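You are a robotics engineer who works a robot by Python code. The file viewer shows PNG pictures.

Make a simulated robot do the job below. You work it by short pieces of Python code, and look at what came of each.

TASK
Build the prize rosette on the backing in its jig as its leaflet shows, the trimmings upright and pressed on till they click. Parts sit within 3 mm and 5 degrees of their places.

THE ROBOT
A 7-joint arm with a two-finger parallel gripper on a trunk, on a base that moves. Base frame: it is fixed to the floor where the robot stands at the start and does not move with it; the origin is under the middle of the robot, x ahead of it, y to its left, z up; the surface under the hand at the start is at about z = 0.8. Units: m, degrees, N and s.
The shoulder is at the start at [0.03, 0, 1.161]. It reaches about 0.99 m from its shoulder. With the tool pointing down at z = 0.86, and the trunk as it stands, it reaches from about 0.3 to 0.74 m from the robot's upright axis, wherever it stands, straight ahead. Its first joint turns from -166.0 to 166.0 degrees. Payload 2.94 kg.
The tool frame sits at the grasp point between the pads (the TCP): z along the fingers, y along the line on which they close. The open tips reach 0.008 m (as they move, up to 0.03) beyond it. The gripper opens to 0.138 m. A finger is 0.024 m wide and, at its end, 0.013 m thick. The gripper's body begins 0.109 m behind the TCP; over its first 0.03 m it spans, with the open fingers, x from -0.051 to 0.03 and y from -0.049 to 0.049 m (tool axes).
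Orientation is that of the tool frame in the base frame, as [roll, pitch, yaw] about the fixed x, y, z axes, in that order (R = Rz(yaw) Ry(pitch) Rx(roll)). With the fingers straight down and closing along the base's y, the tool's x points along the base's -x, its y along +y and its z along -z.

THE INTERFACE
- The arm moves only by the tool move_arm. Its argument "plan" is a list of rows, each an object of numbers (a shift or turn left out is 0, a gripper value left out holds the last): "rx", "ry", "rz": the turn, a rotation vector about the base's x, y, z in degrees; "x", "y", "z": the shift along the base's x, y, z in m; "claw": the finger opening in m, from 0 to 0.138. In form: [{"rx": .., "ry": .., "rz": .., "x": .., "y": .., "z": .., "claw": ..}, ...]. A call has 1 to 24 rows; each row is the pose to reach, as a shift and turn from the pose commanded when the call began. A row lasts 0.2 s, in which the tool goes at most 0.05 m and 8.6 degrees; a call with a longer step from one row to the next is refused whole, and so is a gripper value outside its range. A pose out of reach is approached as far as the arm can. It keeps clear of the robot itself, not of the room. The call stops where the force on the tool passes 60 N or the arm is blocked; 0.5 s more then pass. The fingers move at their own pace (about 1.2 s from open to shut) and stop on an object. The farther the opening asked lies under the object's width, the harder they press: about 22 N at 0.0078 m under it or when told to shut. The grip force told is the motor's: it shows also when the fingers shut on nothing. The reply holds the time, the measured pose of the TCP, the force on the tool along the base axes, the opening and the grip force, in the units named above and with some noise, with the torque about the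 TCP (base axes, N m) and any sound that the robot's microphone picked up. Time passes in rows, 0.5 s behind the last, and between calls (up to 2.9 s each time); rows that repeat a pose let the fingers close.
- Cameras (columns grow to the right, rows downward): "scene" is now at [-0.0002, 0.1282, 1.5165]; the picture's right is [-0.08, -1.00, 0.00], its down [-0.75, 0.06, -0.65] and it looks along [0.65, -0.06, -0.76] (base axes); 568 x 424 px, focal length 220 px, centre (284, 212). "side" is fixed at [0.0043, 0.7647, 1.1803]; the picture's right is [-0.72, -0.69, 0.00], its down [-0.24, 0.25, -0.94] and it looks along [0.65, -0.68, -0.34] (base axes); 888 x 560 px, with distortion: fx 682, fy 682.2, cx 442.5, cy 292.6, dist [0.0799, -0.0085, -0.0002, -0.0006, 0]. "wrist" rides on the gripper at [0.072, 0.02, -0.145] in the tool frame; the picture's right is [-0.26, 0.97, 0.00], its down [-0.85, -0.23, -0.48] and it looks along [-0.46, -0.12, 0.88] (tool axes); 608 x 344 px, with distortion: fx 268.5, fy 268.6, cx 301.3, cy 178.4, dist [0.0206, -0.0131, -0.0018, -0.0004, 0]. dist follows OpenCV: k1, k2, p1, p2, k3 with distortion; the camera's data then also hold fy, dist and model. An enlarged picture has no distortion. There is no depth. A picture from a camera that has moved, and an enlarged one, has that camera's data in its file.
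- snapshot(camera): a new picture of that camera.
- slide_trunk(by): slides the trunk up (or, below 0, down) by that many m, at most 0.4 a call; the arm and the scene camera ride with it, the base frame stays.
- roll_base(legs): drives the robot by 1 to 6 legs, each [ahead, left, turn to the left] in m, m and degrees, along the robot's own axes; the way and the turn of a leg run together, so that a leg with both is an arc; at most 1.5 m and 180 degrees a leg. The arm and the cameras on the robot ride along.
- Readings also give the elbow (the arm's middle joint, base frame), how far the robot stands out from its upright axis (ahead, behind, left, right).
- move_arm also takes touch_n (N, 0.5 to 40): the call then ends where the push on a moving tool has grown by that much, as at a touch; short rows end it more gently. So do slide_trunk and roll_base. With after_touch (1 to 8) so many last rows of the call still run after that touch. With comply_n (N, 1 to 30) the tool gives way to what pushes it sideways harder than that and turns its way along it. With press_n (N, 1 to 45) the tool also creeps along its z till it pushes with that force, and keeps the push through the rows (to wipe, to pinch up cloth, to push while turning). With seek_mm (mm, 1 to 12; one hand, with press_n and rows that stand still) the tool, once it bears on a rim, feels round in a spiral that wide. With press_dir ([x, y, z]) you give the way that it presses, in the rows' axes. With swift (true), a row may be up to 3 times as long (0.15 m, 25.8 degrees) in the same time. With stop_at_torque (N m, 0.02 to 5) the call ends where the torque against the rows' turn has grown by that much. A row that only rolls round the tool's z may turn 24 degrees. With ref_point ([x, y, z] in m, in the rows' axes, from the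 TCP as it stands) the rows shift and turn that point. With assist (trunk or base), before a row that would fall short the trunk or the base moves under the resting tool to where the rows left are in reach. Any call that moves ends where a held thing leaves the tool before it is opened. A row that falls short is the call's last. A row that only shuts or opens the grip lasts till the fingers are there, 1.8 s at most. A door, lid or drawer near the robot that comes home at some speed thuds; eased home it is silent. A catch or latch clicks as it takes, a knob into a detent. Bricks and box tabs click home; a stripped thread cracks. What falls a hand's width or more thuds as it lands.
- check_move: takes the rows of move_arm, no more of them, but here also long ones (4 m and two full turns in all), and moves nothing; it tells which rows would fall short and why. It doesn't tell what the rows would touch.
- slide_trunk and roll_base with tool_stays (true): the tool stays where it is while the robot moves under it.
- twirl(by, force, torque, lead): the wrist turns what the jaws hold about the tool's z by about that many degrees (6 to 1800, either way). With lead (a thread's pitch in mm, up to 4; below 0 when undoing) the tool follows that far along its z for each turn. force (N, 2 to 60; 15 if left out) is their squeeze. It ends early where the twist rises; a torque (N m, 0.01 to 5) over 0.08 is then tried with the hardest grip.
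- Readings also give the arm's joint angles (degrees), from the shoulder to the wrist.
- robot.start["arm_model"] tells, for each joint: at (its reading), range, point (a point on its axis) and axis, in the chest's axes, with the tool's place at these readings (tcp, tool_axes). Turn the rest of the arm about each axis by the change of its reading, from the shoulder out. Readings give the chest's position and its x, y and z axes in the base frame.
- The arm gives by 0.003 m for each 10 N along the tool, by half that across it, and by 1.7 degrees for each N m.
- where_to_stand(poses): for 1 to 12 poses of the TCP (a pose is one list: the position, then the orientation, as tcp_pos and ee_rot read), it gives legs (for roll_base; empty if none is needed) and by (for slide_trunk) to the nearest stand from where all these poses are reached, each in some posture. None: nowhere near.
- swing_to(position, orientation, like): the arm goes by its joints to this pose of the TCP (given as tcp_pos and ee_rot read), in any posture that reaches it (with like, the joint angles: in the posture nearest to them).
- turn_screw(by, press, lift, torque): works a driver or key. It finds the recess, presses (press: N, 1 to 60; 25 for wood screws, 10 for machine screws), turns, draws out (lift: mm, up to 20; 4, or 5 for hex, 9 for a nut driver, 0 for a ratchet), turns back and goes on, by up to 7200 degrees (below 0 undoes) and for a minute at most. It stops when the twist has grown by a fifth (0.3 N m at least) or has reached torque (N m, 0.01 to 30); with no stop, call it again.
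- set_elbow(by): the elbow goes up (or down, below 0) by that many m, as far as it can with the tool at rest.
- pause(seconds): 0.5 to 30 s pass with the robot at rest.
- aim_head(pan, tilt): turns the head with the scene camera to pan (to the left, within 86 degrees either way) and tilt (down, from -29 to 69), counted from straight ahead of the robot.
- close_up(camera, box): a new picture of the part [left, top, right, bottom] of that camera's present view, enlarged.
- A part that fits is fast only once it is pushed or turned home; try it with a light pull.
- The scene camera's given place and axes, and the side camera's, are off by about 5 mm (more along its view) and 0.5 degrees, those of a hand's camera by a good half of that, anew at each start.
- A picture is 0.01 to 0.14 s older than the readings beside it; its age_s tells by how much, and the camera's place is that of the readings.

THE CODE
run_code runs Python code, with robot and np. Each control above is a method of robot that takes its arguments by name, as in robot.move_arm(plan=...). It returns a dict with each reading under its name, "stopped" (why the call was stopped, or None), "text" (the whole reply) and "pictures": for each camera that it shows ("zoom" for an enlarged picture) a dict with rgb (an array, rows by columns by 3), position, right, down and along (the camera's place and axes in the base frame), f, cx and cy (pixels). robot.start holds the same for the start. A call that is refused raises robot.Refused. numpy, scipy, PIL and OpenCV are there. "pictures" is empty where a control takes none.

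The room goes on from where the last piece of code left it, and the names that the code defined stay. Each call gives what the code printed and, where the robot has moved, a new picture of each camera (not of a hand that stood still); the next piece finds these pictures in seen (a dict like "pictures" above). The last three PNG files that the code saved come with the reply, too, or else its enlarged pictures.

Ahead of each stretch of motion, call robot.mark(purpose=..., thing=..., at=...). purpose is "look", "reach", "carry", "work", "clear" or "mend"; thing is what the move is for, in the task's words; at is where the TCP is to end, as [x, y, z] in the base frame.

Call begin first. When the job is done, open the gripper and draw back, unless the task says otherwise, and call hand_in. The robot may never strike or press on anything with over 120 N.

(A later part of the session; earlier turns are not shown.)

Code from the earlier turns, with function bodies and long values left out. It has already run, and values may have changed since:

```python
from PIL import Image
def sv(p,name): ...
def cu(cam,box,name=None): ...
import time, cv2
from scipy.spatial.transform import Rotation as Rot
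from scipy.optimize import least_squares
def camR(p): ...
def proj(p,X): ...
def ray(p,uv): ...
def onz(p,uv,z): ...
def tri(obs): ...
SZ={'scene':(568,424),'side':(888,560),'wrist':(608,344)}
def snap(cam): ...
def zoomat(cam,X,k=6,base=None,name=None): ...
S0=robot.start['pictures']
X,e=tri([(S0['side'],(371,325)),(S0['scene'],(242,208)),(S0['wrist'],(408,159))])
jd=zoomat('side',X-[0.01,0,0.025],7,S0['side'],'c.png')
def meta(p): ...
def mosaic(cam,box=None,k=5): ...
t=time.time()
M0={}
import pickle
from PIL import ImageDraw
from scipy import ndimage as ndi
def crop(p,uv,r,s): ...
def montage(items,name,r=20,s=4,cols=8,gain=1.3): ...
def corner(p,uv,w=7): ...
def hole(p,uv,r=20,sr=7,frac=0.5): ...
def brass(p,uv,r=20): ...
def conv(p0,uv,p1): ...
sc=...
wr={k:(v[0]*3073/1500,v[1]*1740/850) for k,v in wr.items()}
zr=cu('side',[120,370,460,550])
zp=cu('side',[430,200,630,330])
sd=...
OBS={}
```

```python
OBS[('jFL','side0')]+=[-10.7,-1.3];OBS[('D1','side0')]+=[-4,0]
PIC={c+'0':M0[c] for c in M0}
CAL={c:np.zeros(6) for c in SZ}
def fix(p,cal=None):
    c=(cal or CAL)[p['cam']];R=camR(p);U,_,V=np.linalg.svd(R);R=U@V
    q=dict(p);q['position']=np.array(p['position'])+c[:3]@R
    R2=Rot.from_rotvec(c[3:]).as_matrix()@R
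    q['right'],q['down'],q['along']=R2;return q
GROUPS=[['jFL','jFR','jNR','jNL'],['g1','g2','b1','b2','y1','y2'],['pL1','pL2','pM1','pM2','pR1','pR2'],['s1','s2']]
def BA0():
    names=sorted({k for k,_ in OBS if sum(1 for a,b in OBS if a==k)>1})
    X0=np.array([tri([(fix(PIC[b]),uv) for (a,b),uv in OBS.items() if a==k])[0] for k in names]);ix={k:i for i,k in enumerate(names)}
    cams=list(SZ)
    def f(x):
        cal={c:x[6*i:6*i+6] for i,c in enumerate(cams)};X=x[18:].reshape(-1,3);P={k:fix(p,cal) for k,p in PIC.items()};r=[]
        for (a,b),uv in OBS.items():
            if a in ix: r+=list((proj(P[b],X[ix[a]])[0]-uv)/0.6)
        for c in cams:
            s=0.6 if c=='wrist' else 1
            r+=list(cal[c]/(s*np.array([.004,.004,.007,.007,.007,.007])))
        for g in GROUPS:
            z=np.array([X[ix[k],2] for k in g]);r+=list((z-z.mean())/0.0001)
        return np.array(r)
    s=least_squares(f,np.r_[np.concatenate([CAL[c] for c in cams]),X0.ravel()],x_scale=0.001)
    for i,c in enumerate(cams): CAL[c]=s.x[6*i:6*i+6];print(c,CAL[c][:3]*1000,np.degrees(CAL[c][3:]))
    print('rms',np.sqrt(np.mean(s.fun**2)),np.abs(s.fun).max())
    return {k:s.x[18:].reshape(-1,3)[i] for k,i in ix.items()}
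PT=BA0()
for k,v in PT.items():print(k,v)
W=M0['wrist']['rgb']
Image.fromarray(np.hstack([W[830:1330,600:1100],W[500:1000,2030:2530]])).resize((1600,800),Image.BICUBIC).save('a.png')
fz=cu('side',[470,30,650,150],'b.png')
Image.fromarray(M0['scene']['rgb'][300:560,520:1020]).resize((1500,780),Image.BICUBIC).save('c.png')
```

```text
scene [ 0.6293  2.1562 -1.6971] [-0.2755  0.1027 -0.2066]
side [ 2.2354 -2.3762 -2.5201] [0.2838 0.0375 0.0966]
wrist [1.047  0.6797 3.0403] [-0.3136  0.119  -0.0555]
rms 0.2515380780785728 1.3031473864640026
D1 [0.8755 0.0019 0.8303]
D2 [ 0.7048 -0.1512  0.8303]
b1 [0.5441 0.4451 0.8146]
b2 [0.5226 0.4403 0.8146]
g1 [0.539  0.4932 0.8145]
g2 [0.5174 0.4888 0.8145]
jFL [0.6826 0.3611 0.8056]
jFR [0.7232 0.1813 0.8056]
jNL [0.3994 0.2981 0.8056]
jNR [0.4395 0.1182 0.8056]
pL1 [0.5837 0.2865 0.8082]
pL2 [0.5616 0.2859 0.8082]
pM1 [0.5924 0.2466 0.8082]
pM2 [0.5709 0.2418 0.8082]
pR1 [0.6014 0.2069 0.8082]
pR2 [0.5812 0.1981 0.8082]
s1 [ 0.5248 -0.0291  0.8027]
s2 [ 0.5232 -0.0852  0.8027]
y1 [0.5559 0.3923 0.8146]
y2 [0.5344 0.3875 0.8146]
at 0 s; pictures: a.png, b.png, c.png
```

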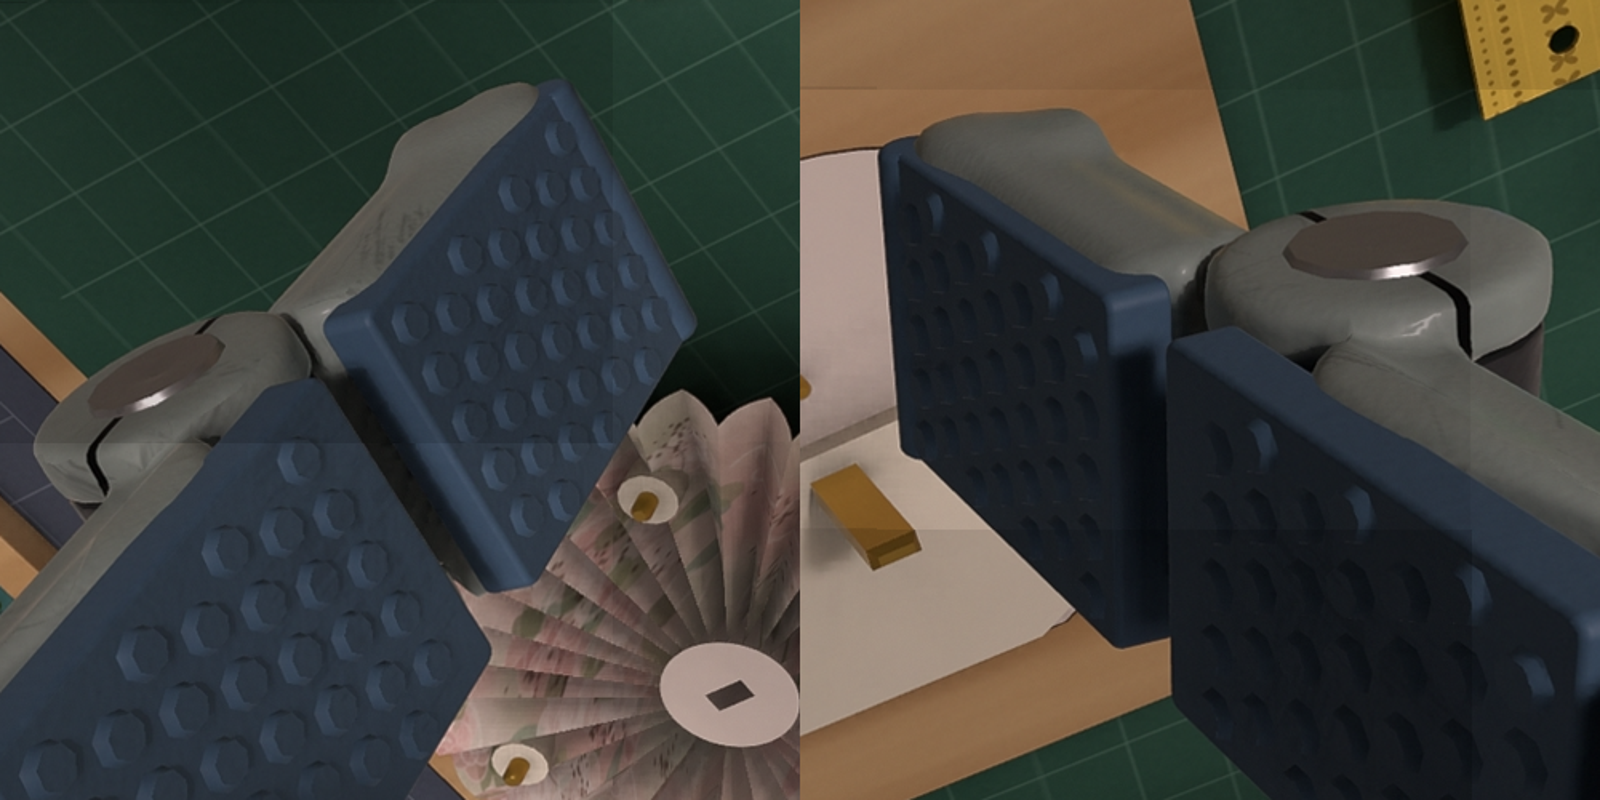

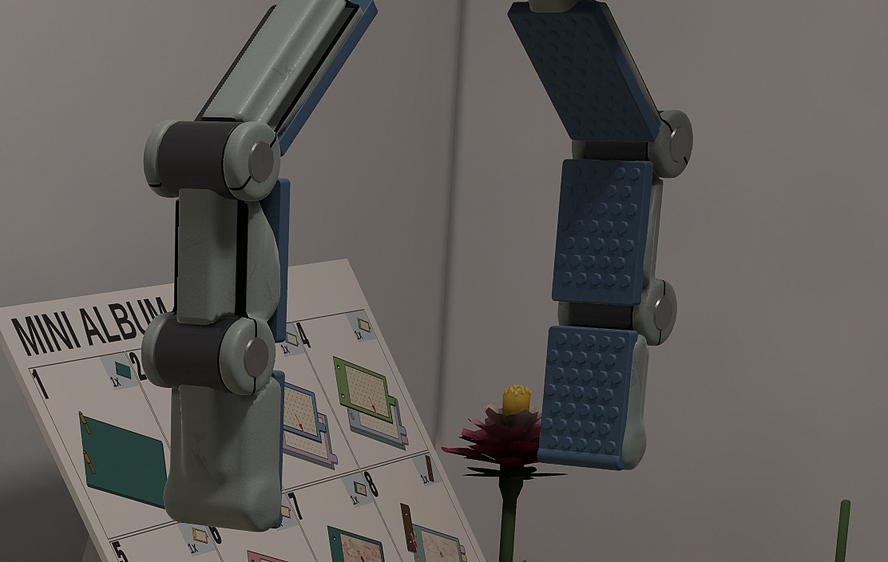

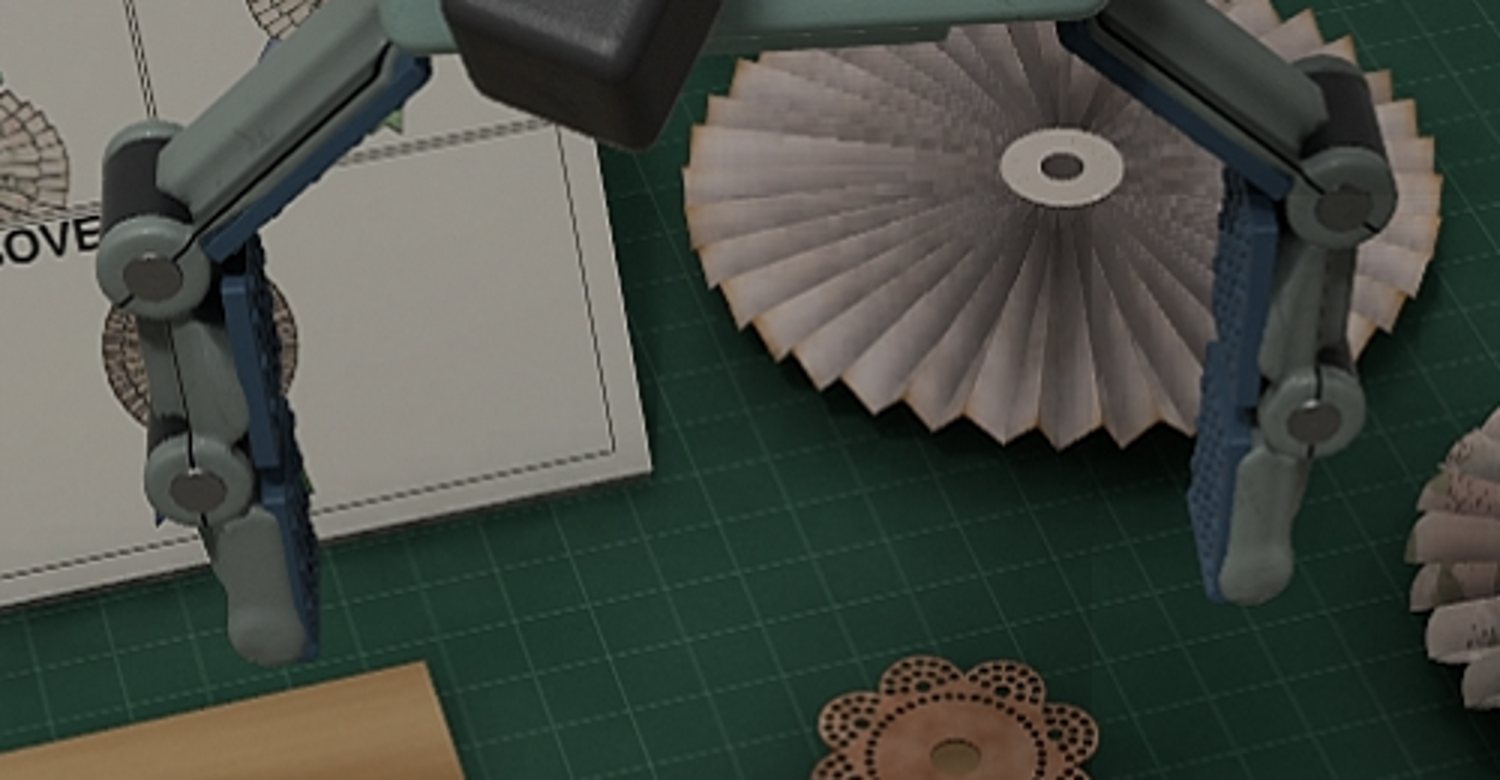

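```python
caps={('cRl','wrist0'):(600+155/1.6,830+378/1.6),('cLl','wrist0'):(2030+576/1.6,500+245/1.6),('cLu','wrist0'):(1357*3073/1500,416*1740/850),('cRu','wrist0'):(196*3073/1500,667*1740/850)}
for k,v in {'cLu':(260,162),'cLl':(256,354),'cRu':(679,144),'cRl':(664,312)}.items(): caps[(k,'sidef')]=v
for k,v in {'cLu':(152,278),'cLl':(197,490),'cRu':(1343,206),'cRl':(1316,421)}.items(): caps[(k,'scene0')]=(520+(v[0]+.5)/3-.5,300+(v[1]+.5)/3-.5)
fz['cam']='side';PIC['sidef']=fz
montage([(a,PIC[b],uv) for (a,b),uv in caps.items() if b=='wrist0'],'a.png',r=100,s=2,gain=1.5)
montage([(a,PIC[b],uv) for (a,b),uv in caps.items() if b!='wrist0'],'b.png',r=25,s=6,cols=4,gain=1.8)
def Rt(r): return Rot.from_euler('xyz',r['ee_rot'],degrees=True).as_matrix()
for k in ['cLu','cRu','cLl','cRl']:
    X,e=tri([(fix(PIC[b]),uv) for (a,b),uv in caps.items() if a==k]);print(k,(X-robot.start['tcp_pos'])@Rt(robot.start),e)
r=robot.snapshot(camera='wrist');print(r['text']);print(r.keys())
```

```text
cLu [ 0.0147  0.0834 -0.0695] [0.1506589093501392, 0.35056355413699486, 0.4693844745798068]
cRu [ 0.0148 -0.0846 -0.0694] [0.39931748959606417, 0.44076182830409927, 0.8070422771962088]
cLl [ 0.0149  0.0822 -0.0301] [0.1638294095411271, 0.15165593392470758, 0.3080263042262757]
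cRl [ 0.0145 -0.0839 -0.0295] [0.20478777883276508, 0.5055296372938288, 0.45866720408726486]
taken
dict_keys(['stopped', 'text', 'taken', 'pictures'])
at 0 s; pictures: a.png, b.png
```

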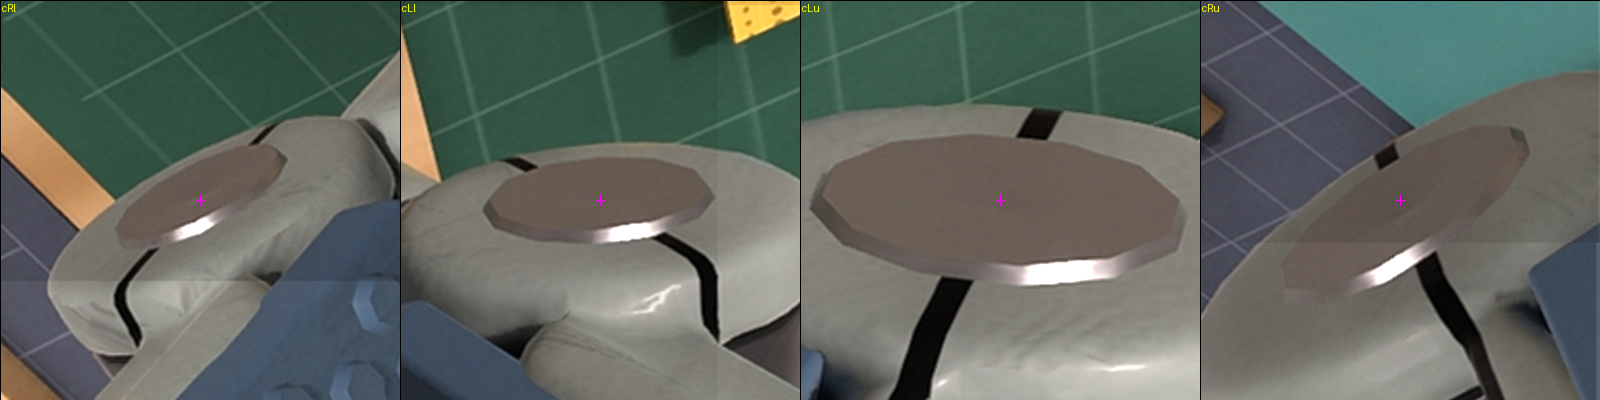

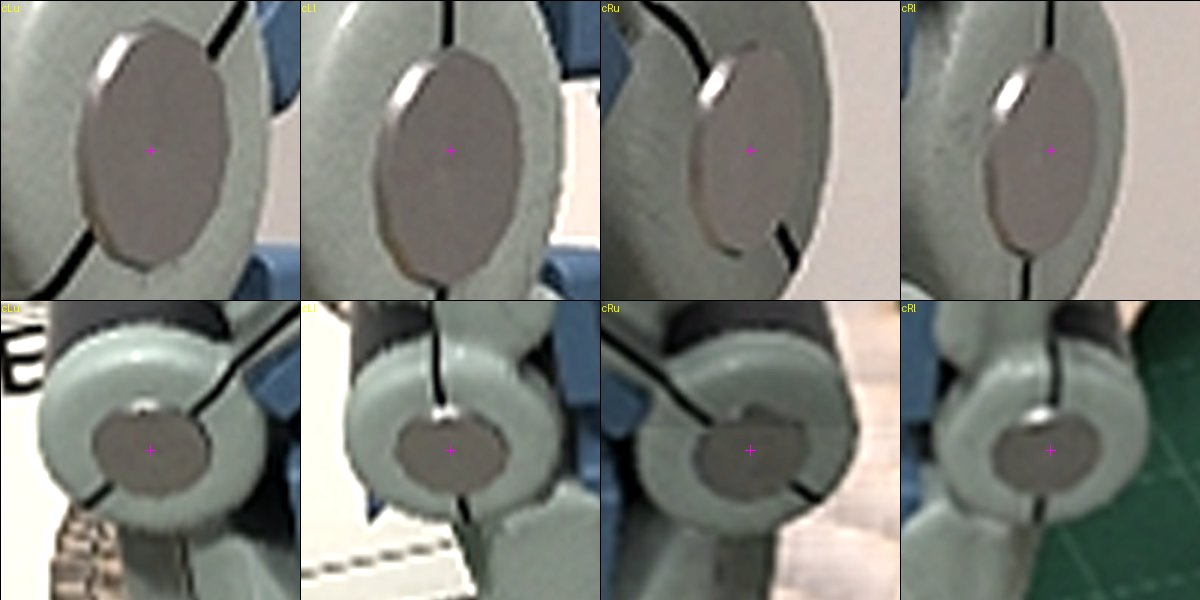

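```python
cor={('cRl','wrist0'):(0,-4),('cLl','wrist0'):(0,-3),('cLu','wrist0'):(-1,0),('cRu','wrist0'):(1,3.5),('cLu','sidef'):(1.3,-.4),('cLl','sidef'):(.5,3),('cRu','sidef'):(.3,-.2),('cRl','sidef'):(-1,.8),('cLu','scene0'):(.2,.5),('cLl','scene0'):(.4,.5),('cRu','scene0'):(0,1),('cRl','scene0'):(-.5,.8)}
for k in caps: OBS[k]=np.array(caps[k],float)+cor[k]
for c,p in S0.items(): p['cam']=c
SIDE=fix(S0['side'])
def zs(X,k=6,name=None):
    p=zoomat('side',X,k,SIDE,name);p['cam']='side';return p
zD1=zs(PT['D1']-[0,0,.015],6,'a.png')
zD2=zs(PT['D2']-[0,0,.015],7,'b.png')
for n in 'ab':
    im=np.array(Image.open(n+'.png')).astype(float);Image.fromarray((255*(im/255)**0.55).astype(np.uint8)).resize((1332,843),Image.BICUBIC).save(n+'.png')
X,e=tri([(fix(M0['scene']),(838,551)),(fix(M0['wrist']),(744*3073/1500,516*1740/850))]);print(X,e)
zDo=zs(X,10,'c.png')
```

```text
[0.6625 0.0526 0.822 ] [0.035106956492256196, 0.03510695649224916]
at 0 s; pictures: a.png, b.png, c.png
```

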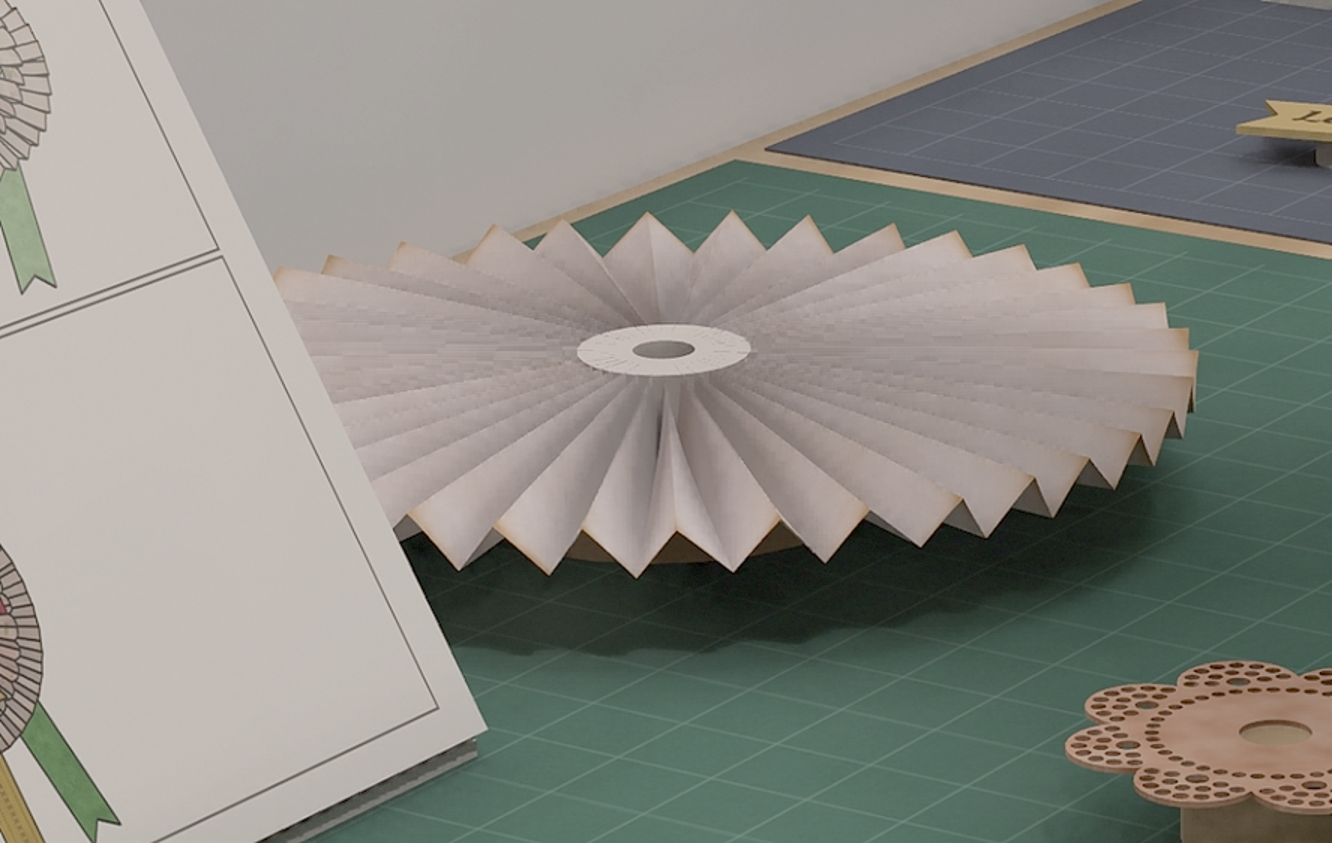

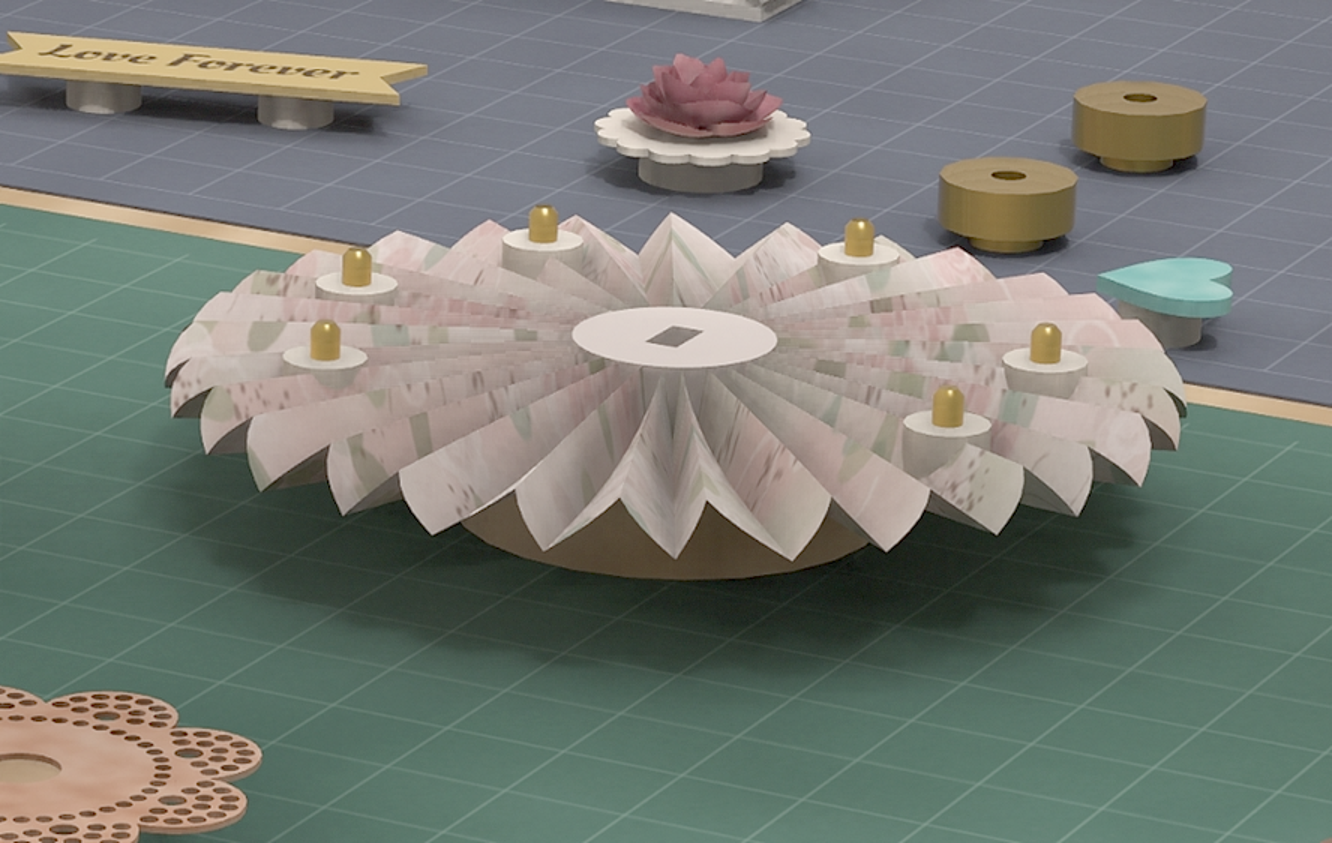

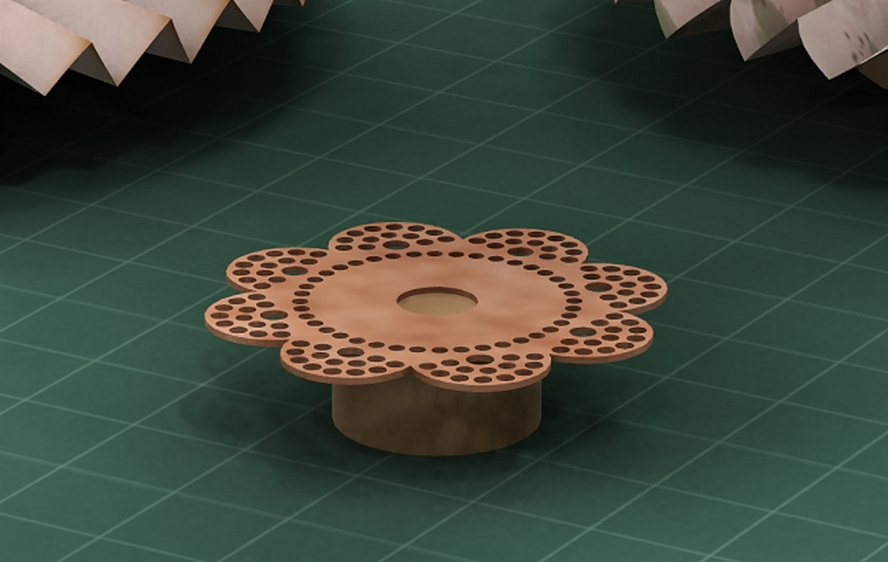

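```python
POSE={'0':robot.start}
# tool-fixed cap features: name -> (state key, side sign, joint)
TF={'cLu':('0',1,'u'),'cRu':('0',-1,'u'),'cLl':('0',1,'l'),'cRl':('0',-1,'l')}
def BA(verbose=True):
    names=sorted({k for k,_ in OBS if sum(1 for a,b in OBS if a==k)>1})
    X0=np.array([tri([(fix(PIC[b]),uv) for (a,b),uv in OBS.items() if a==k])[0] for k in names]);ix={k:i for i,k in enumerate(names)}
    cams=list(SZ);byp={b:[a for (a,bb) in OBS if bb==b and a in ix] for b in PIC};byp={b:v for b,v in byp.items() if v}
    def f(x,det=False):
        cal={c:x[6*i:6*i+6] for i,c in enumerate(cams)};X=x[18:].reshape(-1,3);r=[];D={}
        for b,ns in byp.items():
            p=fix(PIC[b],cal);XX=X[[ix[a] for a in ns]];e=proj(p,XX)-np.array([OBS[(a,b)] for a in ns])
            dist=(XX-p['position'])@p['along'];sg=np.hypot(0.5,0.00015*p['f']/dist)
            r+=list((e/sg[:,None]).ravel());D[b]={a:round(float(np.linalg.norm(ee)*d/p['f']*1000),2) for a,ee,d in zip(ns,e,dist)}
        if det: return D
        for c in cams: r+=list(cal[c]/((0.6 if c=='wrist' else 1)*np.array([.004,.004,.007,.007,.007,.007])))
        for g in GROUPS:
            z=np.array([X[ix[k],2] for k in g if k in ix]);r+=list((z-z.mean())/0.0001)
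        for a,(s,sg,j) in TF.items():
            if sg<0 or a not in ix: continue
            b=[k for k,v in TF.items() if v==(s,-1,j)]
            if not b or b[0] not in ix: continue
            A=(X[ix[a]]-POSE[s]['tcp_pos'])@Rt(POSE[s]);B=(X[ix[b[0]]]-POSE[s]['tcp_pos'])@Rt(POSE[s])
            r+=[(A[0]-B[0])/.0003,(A[1]+B[1])/.0006,(A[2]-B[2])/.0003]
        return np.array(r)
    s=least_squares(f,np.r_[np.concatenate([CAL[c] for c in cams]),X0.ravel()],x_scale=0.001)
    for i,c in enumerate(cams): CAL[c]=s.x[6*i:6*i+6];print(c,CAL[c][:3]*1000,np.degrees(CAL[c][3:]))
    print('rms',np.sqrt(np.mean(s.fun**2)),np.abs(s.fun).max())
    if verbose:
        for b,d in f(s.x,True).items(): print(b,{k:v for k,v in d.items() if v>0.25})
    return {k:s.x[18:].reshape(-1,3)[i] for k,i in ix.items()}
PT=BA()
for k in ['D1','D2','pM1','jFL','g1']:print(k,PT[k])
def ortho(p,c,z,half,res=0.0002,ang=0,name=None,grid=0.01,gain=1.0,marks=()):
    # picture up = direction ang (deg from base x), picture right = to the right of it
    hx,hy=(half,half) if np.isscalar(half) else half
    a=np.radians(ang);U=np.array([np.cos(a),np.sin(a),0]);Rr=np.array([np.sin(a),-np.cos(a),0])
    nx,ny=int(round(hx/res)),int(round(hy/res));jj,ii=np.meshgrid(np.arange(-nx,nx+1),np.arange(-ny,ny+1))
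    C=np.array([c[0],c[1],z]);X=C+jj.reshape(-1,1)*res*Rr-ii.reshape(-1,1)*res*U
    uv=proj(p,X).astype(np.float32).reshape(jj.shape+(2,))
    im=cv2.remap(p['rgb'],uv[...,0],uv[...,1],cv2.INTER_CUBIC)
    tow=lambda q:C+(np.atleast_2d(q)[:,:1]-nx)*res*Rr-(np.atleast_2d(q)[:,1:]-ny)*res*U
    if name:
        I=Image.fromarray(np.clip(im*float(gain),0,255).astype(np.uint8));d=ImageDraw.Draw(I)
        if grid:
            st=grid/res
            for k in range(-int(nx/st),int(nx/st)+1):
                d.text((nx+k*st+1,0),'%d'%round(k*grid*1000),fill=(255,255,0))
                for m in range(-int(ny/st),int(ny/st)+1):
                    x,y=nx+k*st,ny+m*st;d.line([x-1,y,x+1,y],fill=(255,0,255));d.line([x,y-1,x,y+1],fill=(255,0,255))
            for m in range(-int(ny/st),int(ny/st)+1): d.text((0,ny+m*st),'%d'%round(-m*grid*1000),fill=(255,255,0))
        for Q in marks:
            q=np.array([Q[0],Q[1],z])-C;x,y=nx+q@Rr/res,ny-q@U/res;d.line([x-6,y,x+6,y],fill=(255,0,0));d.line([x,y-6,x,y+6],fill=(255,0,0))
        I.save(name)
    return im,tow
def angd(v): return float(np.degrees(np.arctan2(v[1],v[0])))
JA=(angd(PT['jFL']-PT['jNL'])+angd(PT['jFR']-PT['jNR']))/2;print('JA',JA)
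ortho(fix(M0['scene']),(0.66,0.12),0.80,(0.50,0.33),0.0007,0,'a.png',0.05,1.4)
ortho(fix(M0['side']),(0.48,0.43),PT['g1'][2],(0.1,0.1),0.0002,JA,'b.png',0.01,1.2)
ortho(fix(M0['side']),(0.75,-0.35),0.81,(0.25,0.25),0.0005,0,'c.png',0.05,1.4);
```

```text
scene [ 0.2659  3.0802 -1.1895] [-0.3543  0.1225 -0.2213]
side [ 1.7328 -2.877  -2.4361] [0.271  0.0186 0.1179]
wrist [1.5055 0.6355 2.6324] [-0.3024  0.1095 -0.0671]
rms 0.24737544098123215 1.2567442727057434
side0 {}
scene0 {}
wrist0 {}
sidef {}
D1 [0.8748 0.0026 0.8314]
D2 [ 0.7041 -0.15    0.8315]
pM1 [0.5922 0.247  0.8092]
jFL [0.6823 0.3614 0.8066]
g1 [0.5389 0.4934 0.8154]
JA 12.542094344310286
at 0 s; pictures: a.png, b.png, c.png
```

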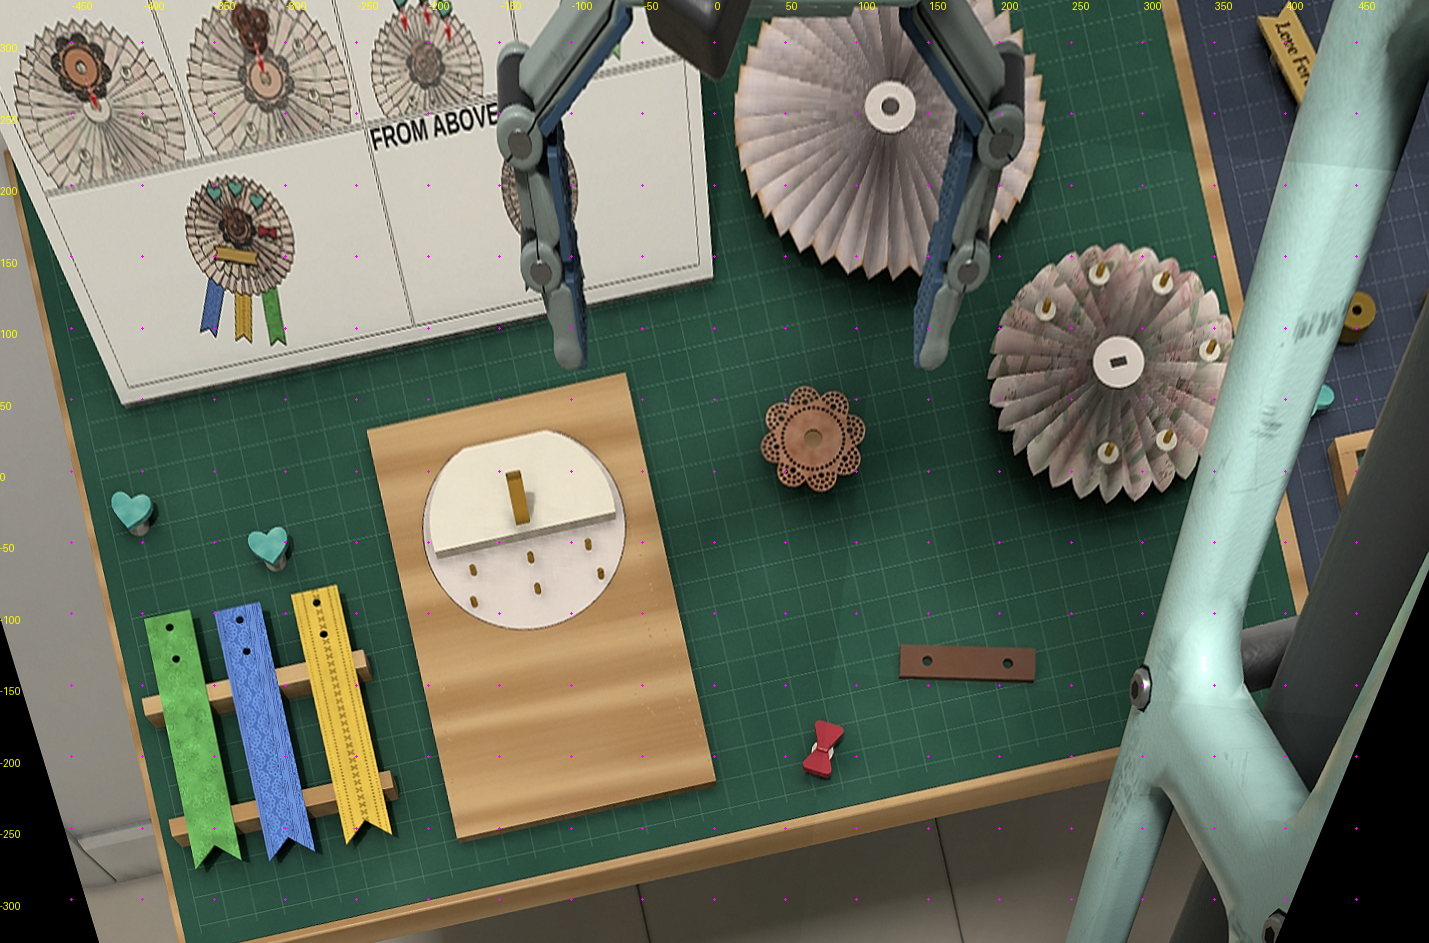

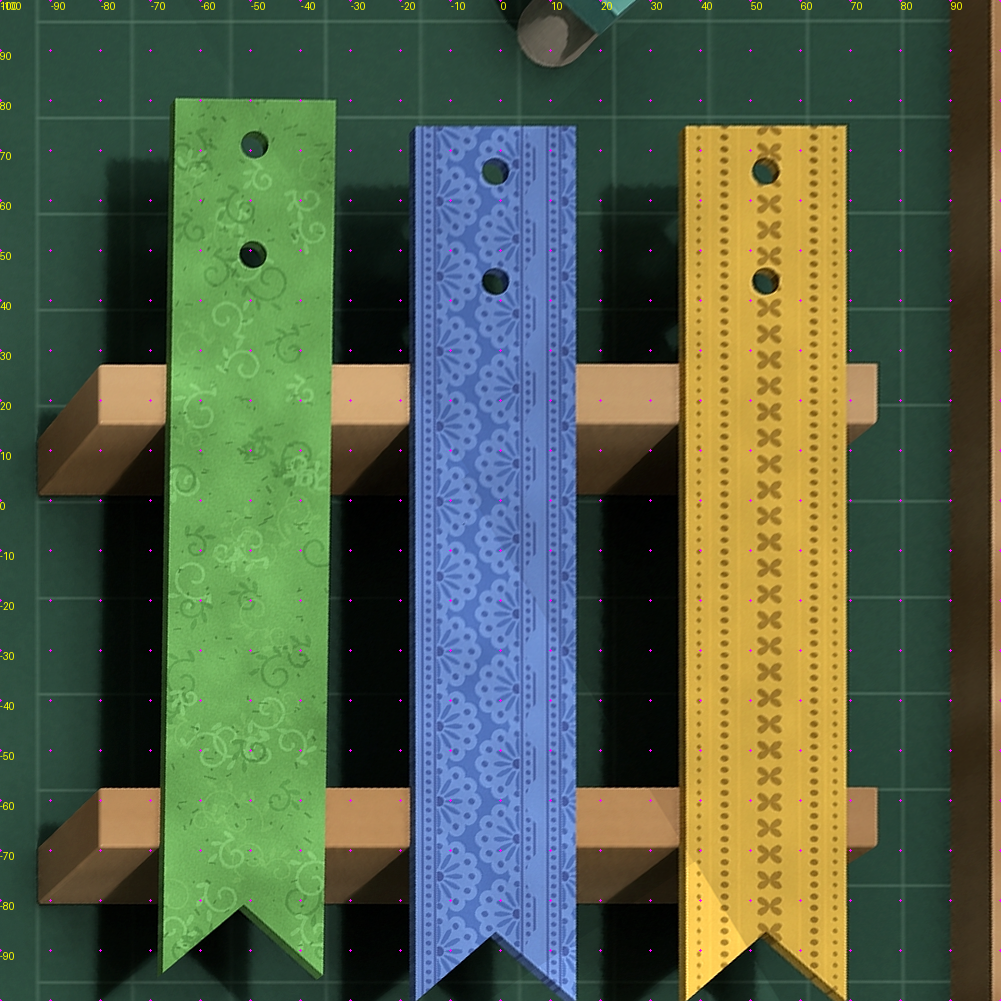

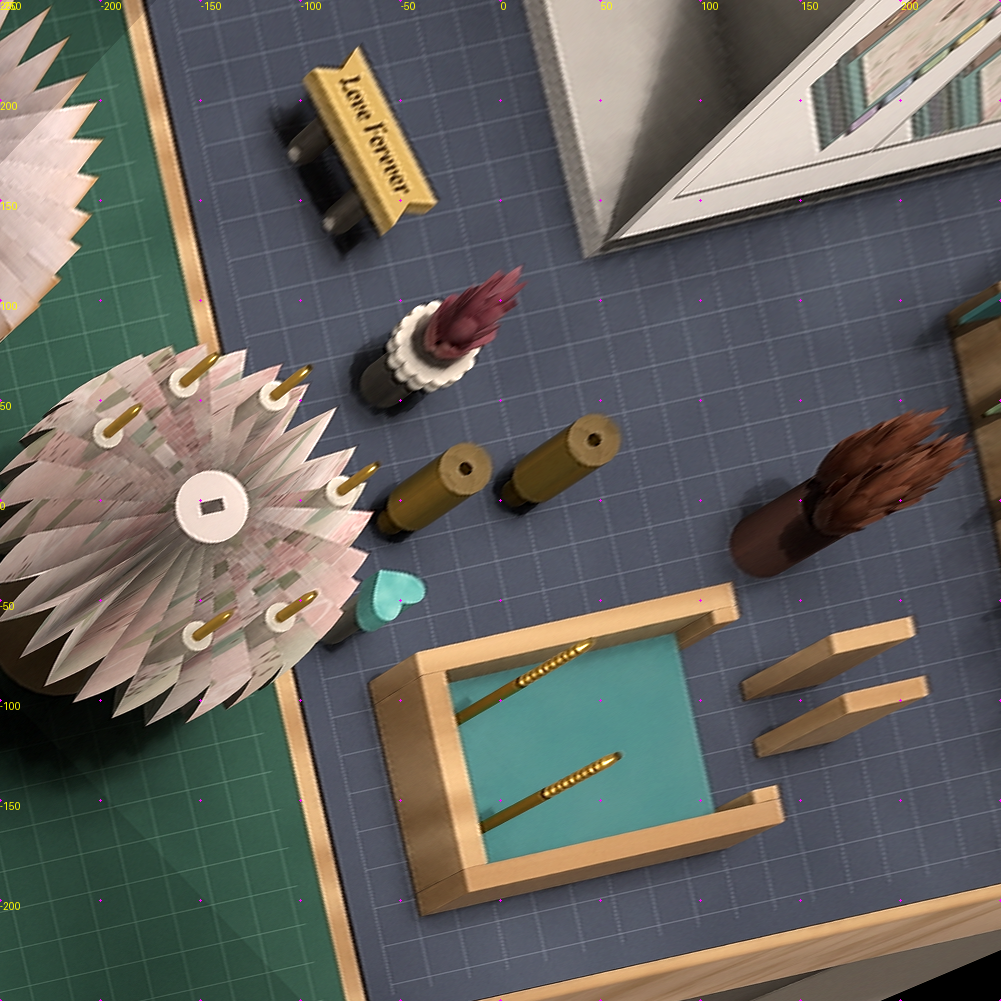

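```python
Ms=fix(M0['side']);Mc=fix(M0['scene'])
L={}
for k,a,b in [('BL',(116,413),(184,572)),('BR',(360,295),(737,456)),('n1',(13,180),(75,187))]:
    L[k],e=tri([(fix(S0['side']),a),(Mc,b)]);print(k,L[k],e)
ex=L['BR']-L['BL'];wl=np.linalg.norm(ex);ex/=wl;ey=L['n1']-L['BL'];ey-=ex*(ey@ex);ey/=np.linalg.norm(ey);print(ex,ey,wl)
def leaf(p,x0,x1,y0,y1,res):
    xx,yy=np.meshgrid(np.arange(x0,x1,res),np.arange(y1,y0,-res))
    uv=proj(p,L['BL']+xx.reshape(-1,1)*ex+yy.reshape(-1,1)*ey).astype(np.float32).reshape(xx.shape+(2,))
    return np.clip(cv2.remap(p['rgb'],uv[...,0],uv[...,1],cv2.INTER_CUBIC)*1.5,0,255).astype(np.uint8)
Image.fromarray(leaf(Ms,0,wl,0,0.32,0.0003)).save('a.png')
z1=cu('side',[265,255,335,320]);z1['cam']='side'
z2=cu('wrist',[380,222,445,274]);z2['cam']='wrist'
Image.fromarray(np.hstack([leaf(fix(z),0.28,0.355,0.005,0.105,0.0001) for z in (z1,z2)])).save('b.png')
cu('side',[450,80,770,280],'c.png');
```

```text
BL [0.7024 0.5322 0.8051] [1.0843673905962654, 1.0843673905964686]
BR [0.7928 0.1214 0.8052] [1.4886852880866168, 1.4886852880865973]
n1 [0.8298 0.5464 1.0406] [1.806879448076879, 1.806879448076681]
[ 0.2149 -0.9766  0.0003] [0.4649 0.1026 0.8794] 0.4206009856954784
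at 0 s; pictures: a.png, b.png, c.png
```

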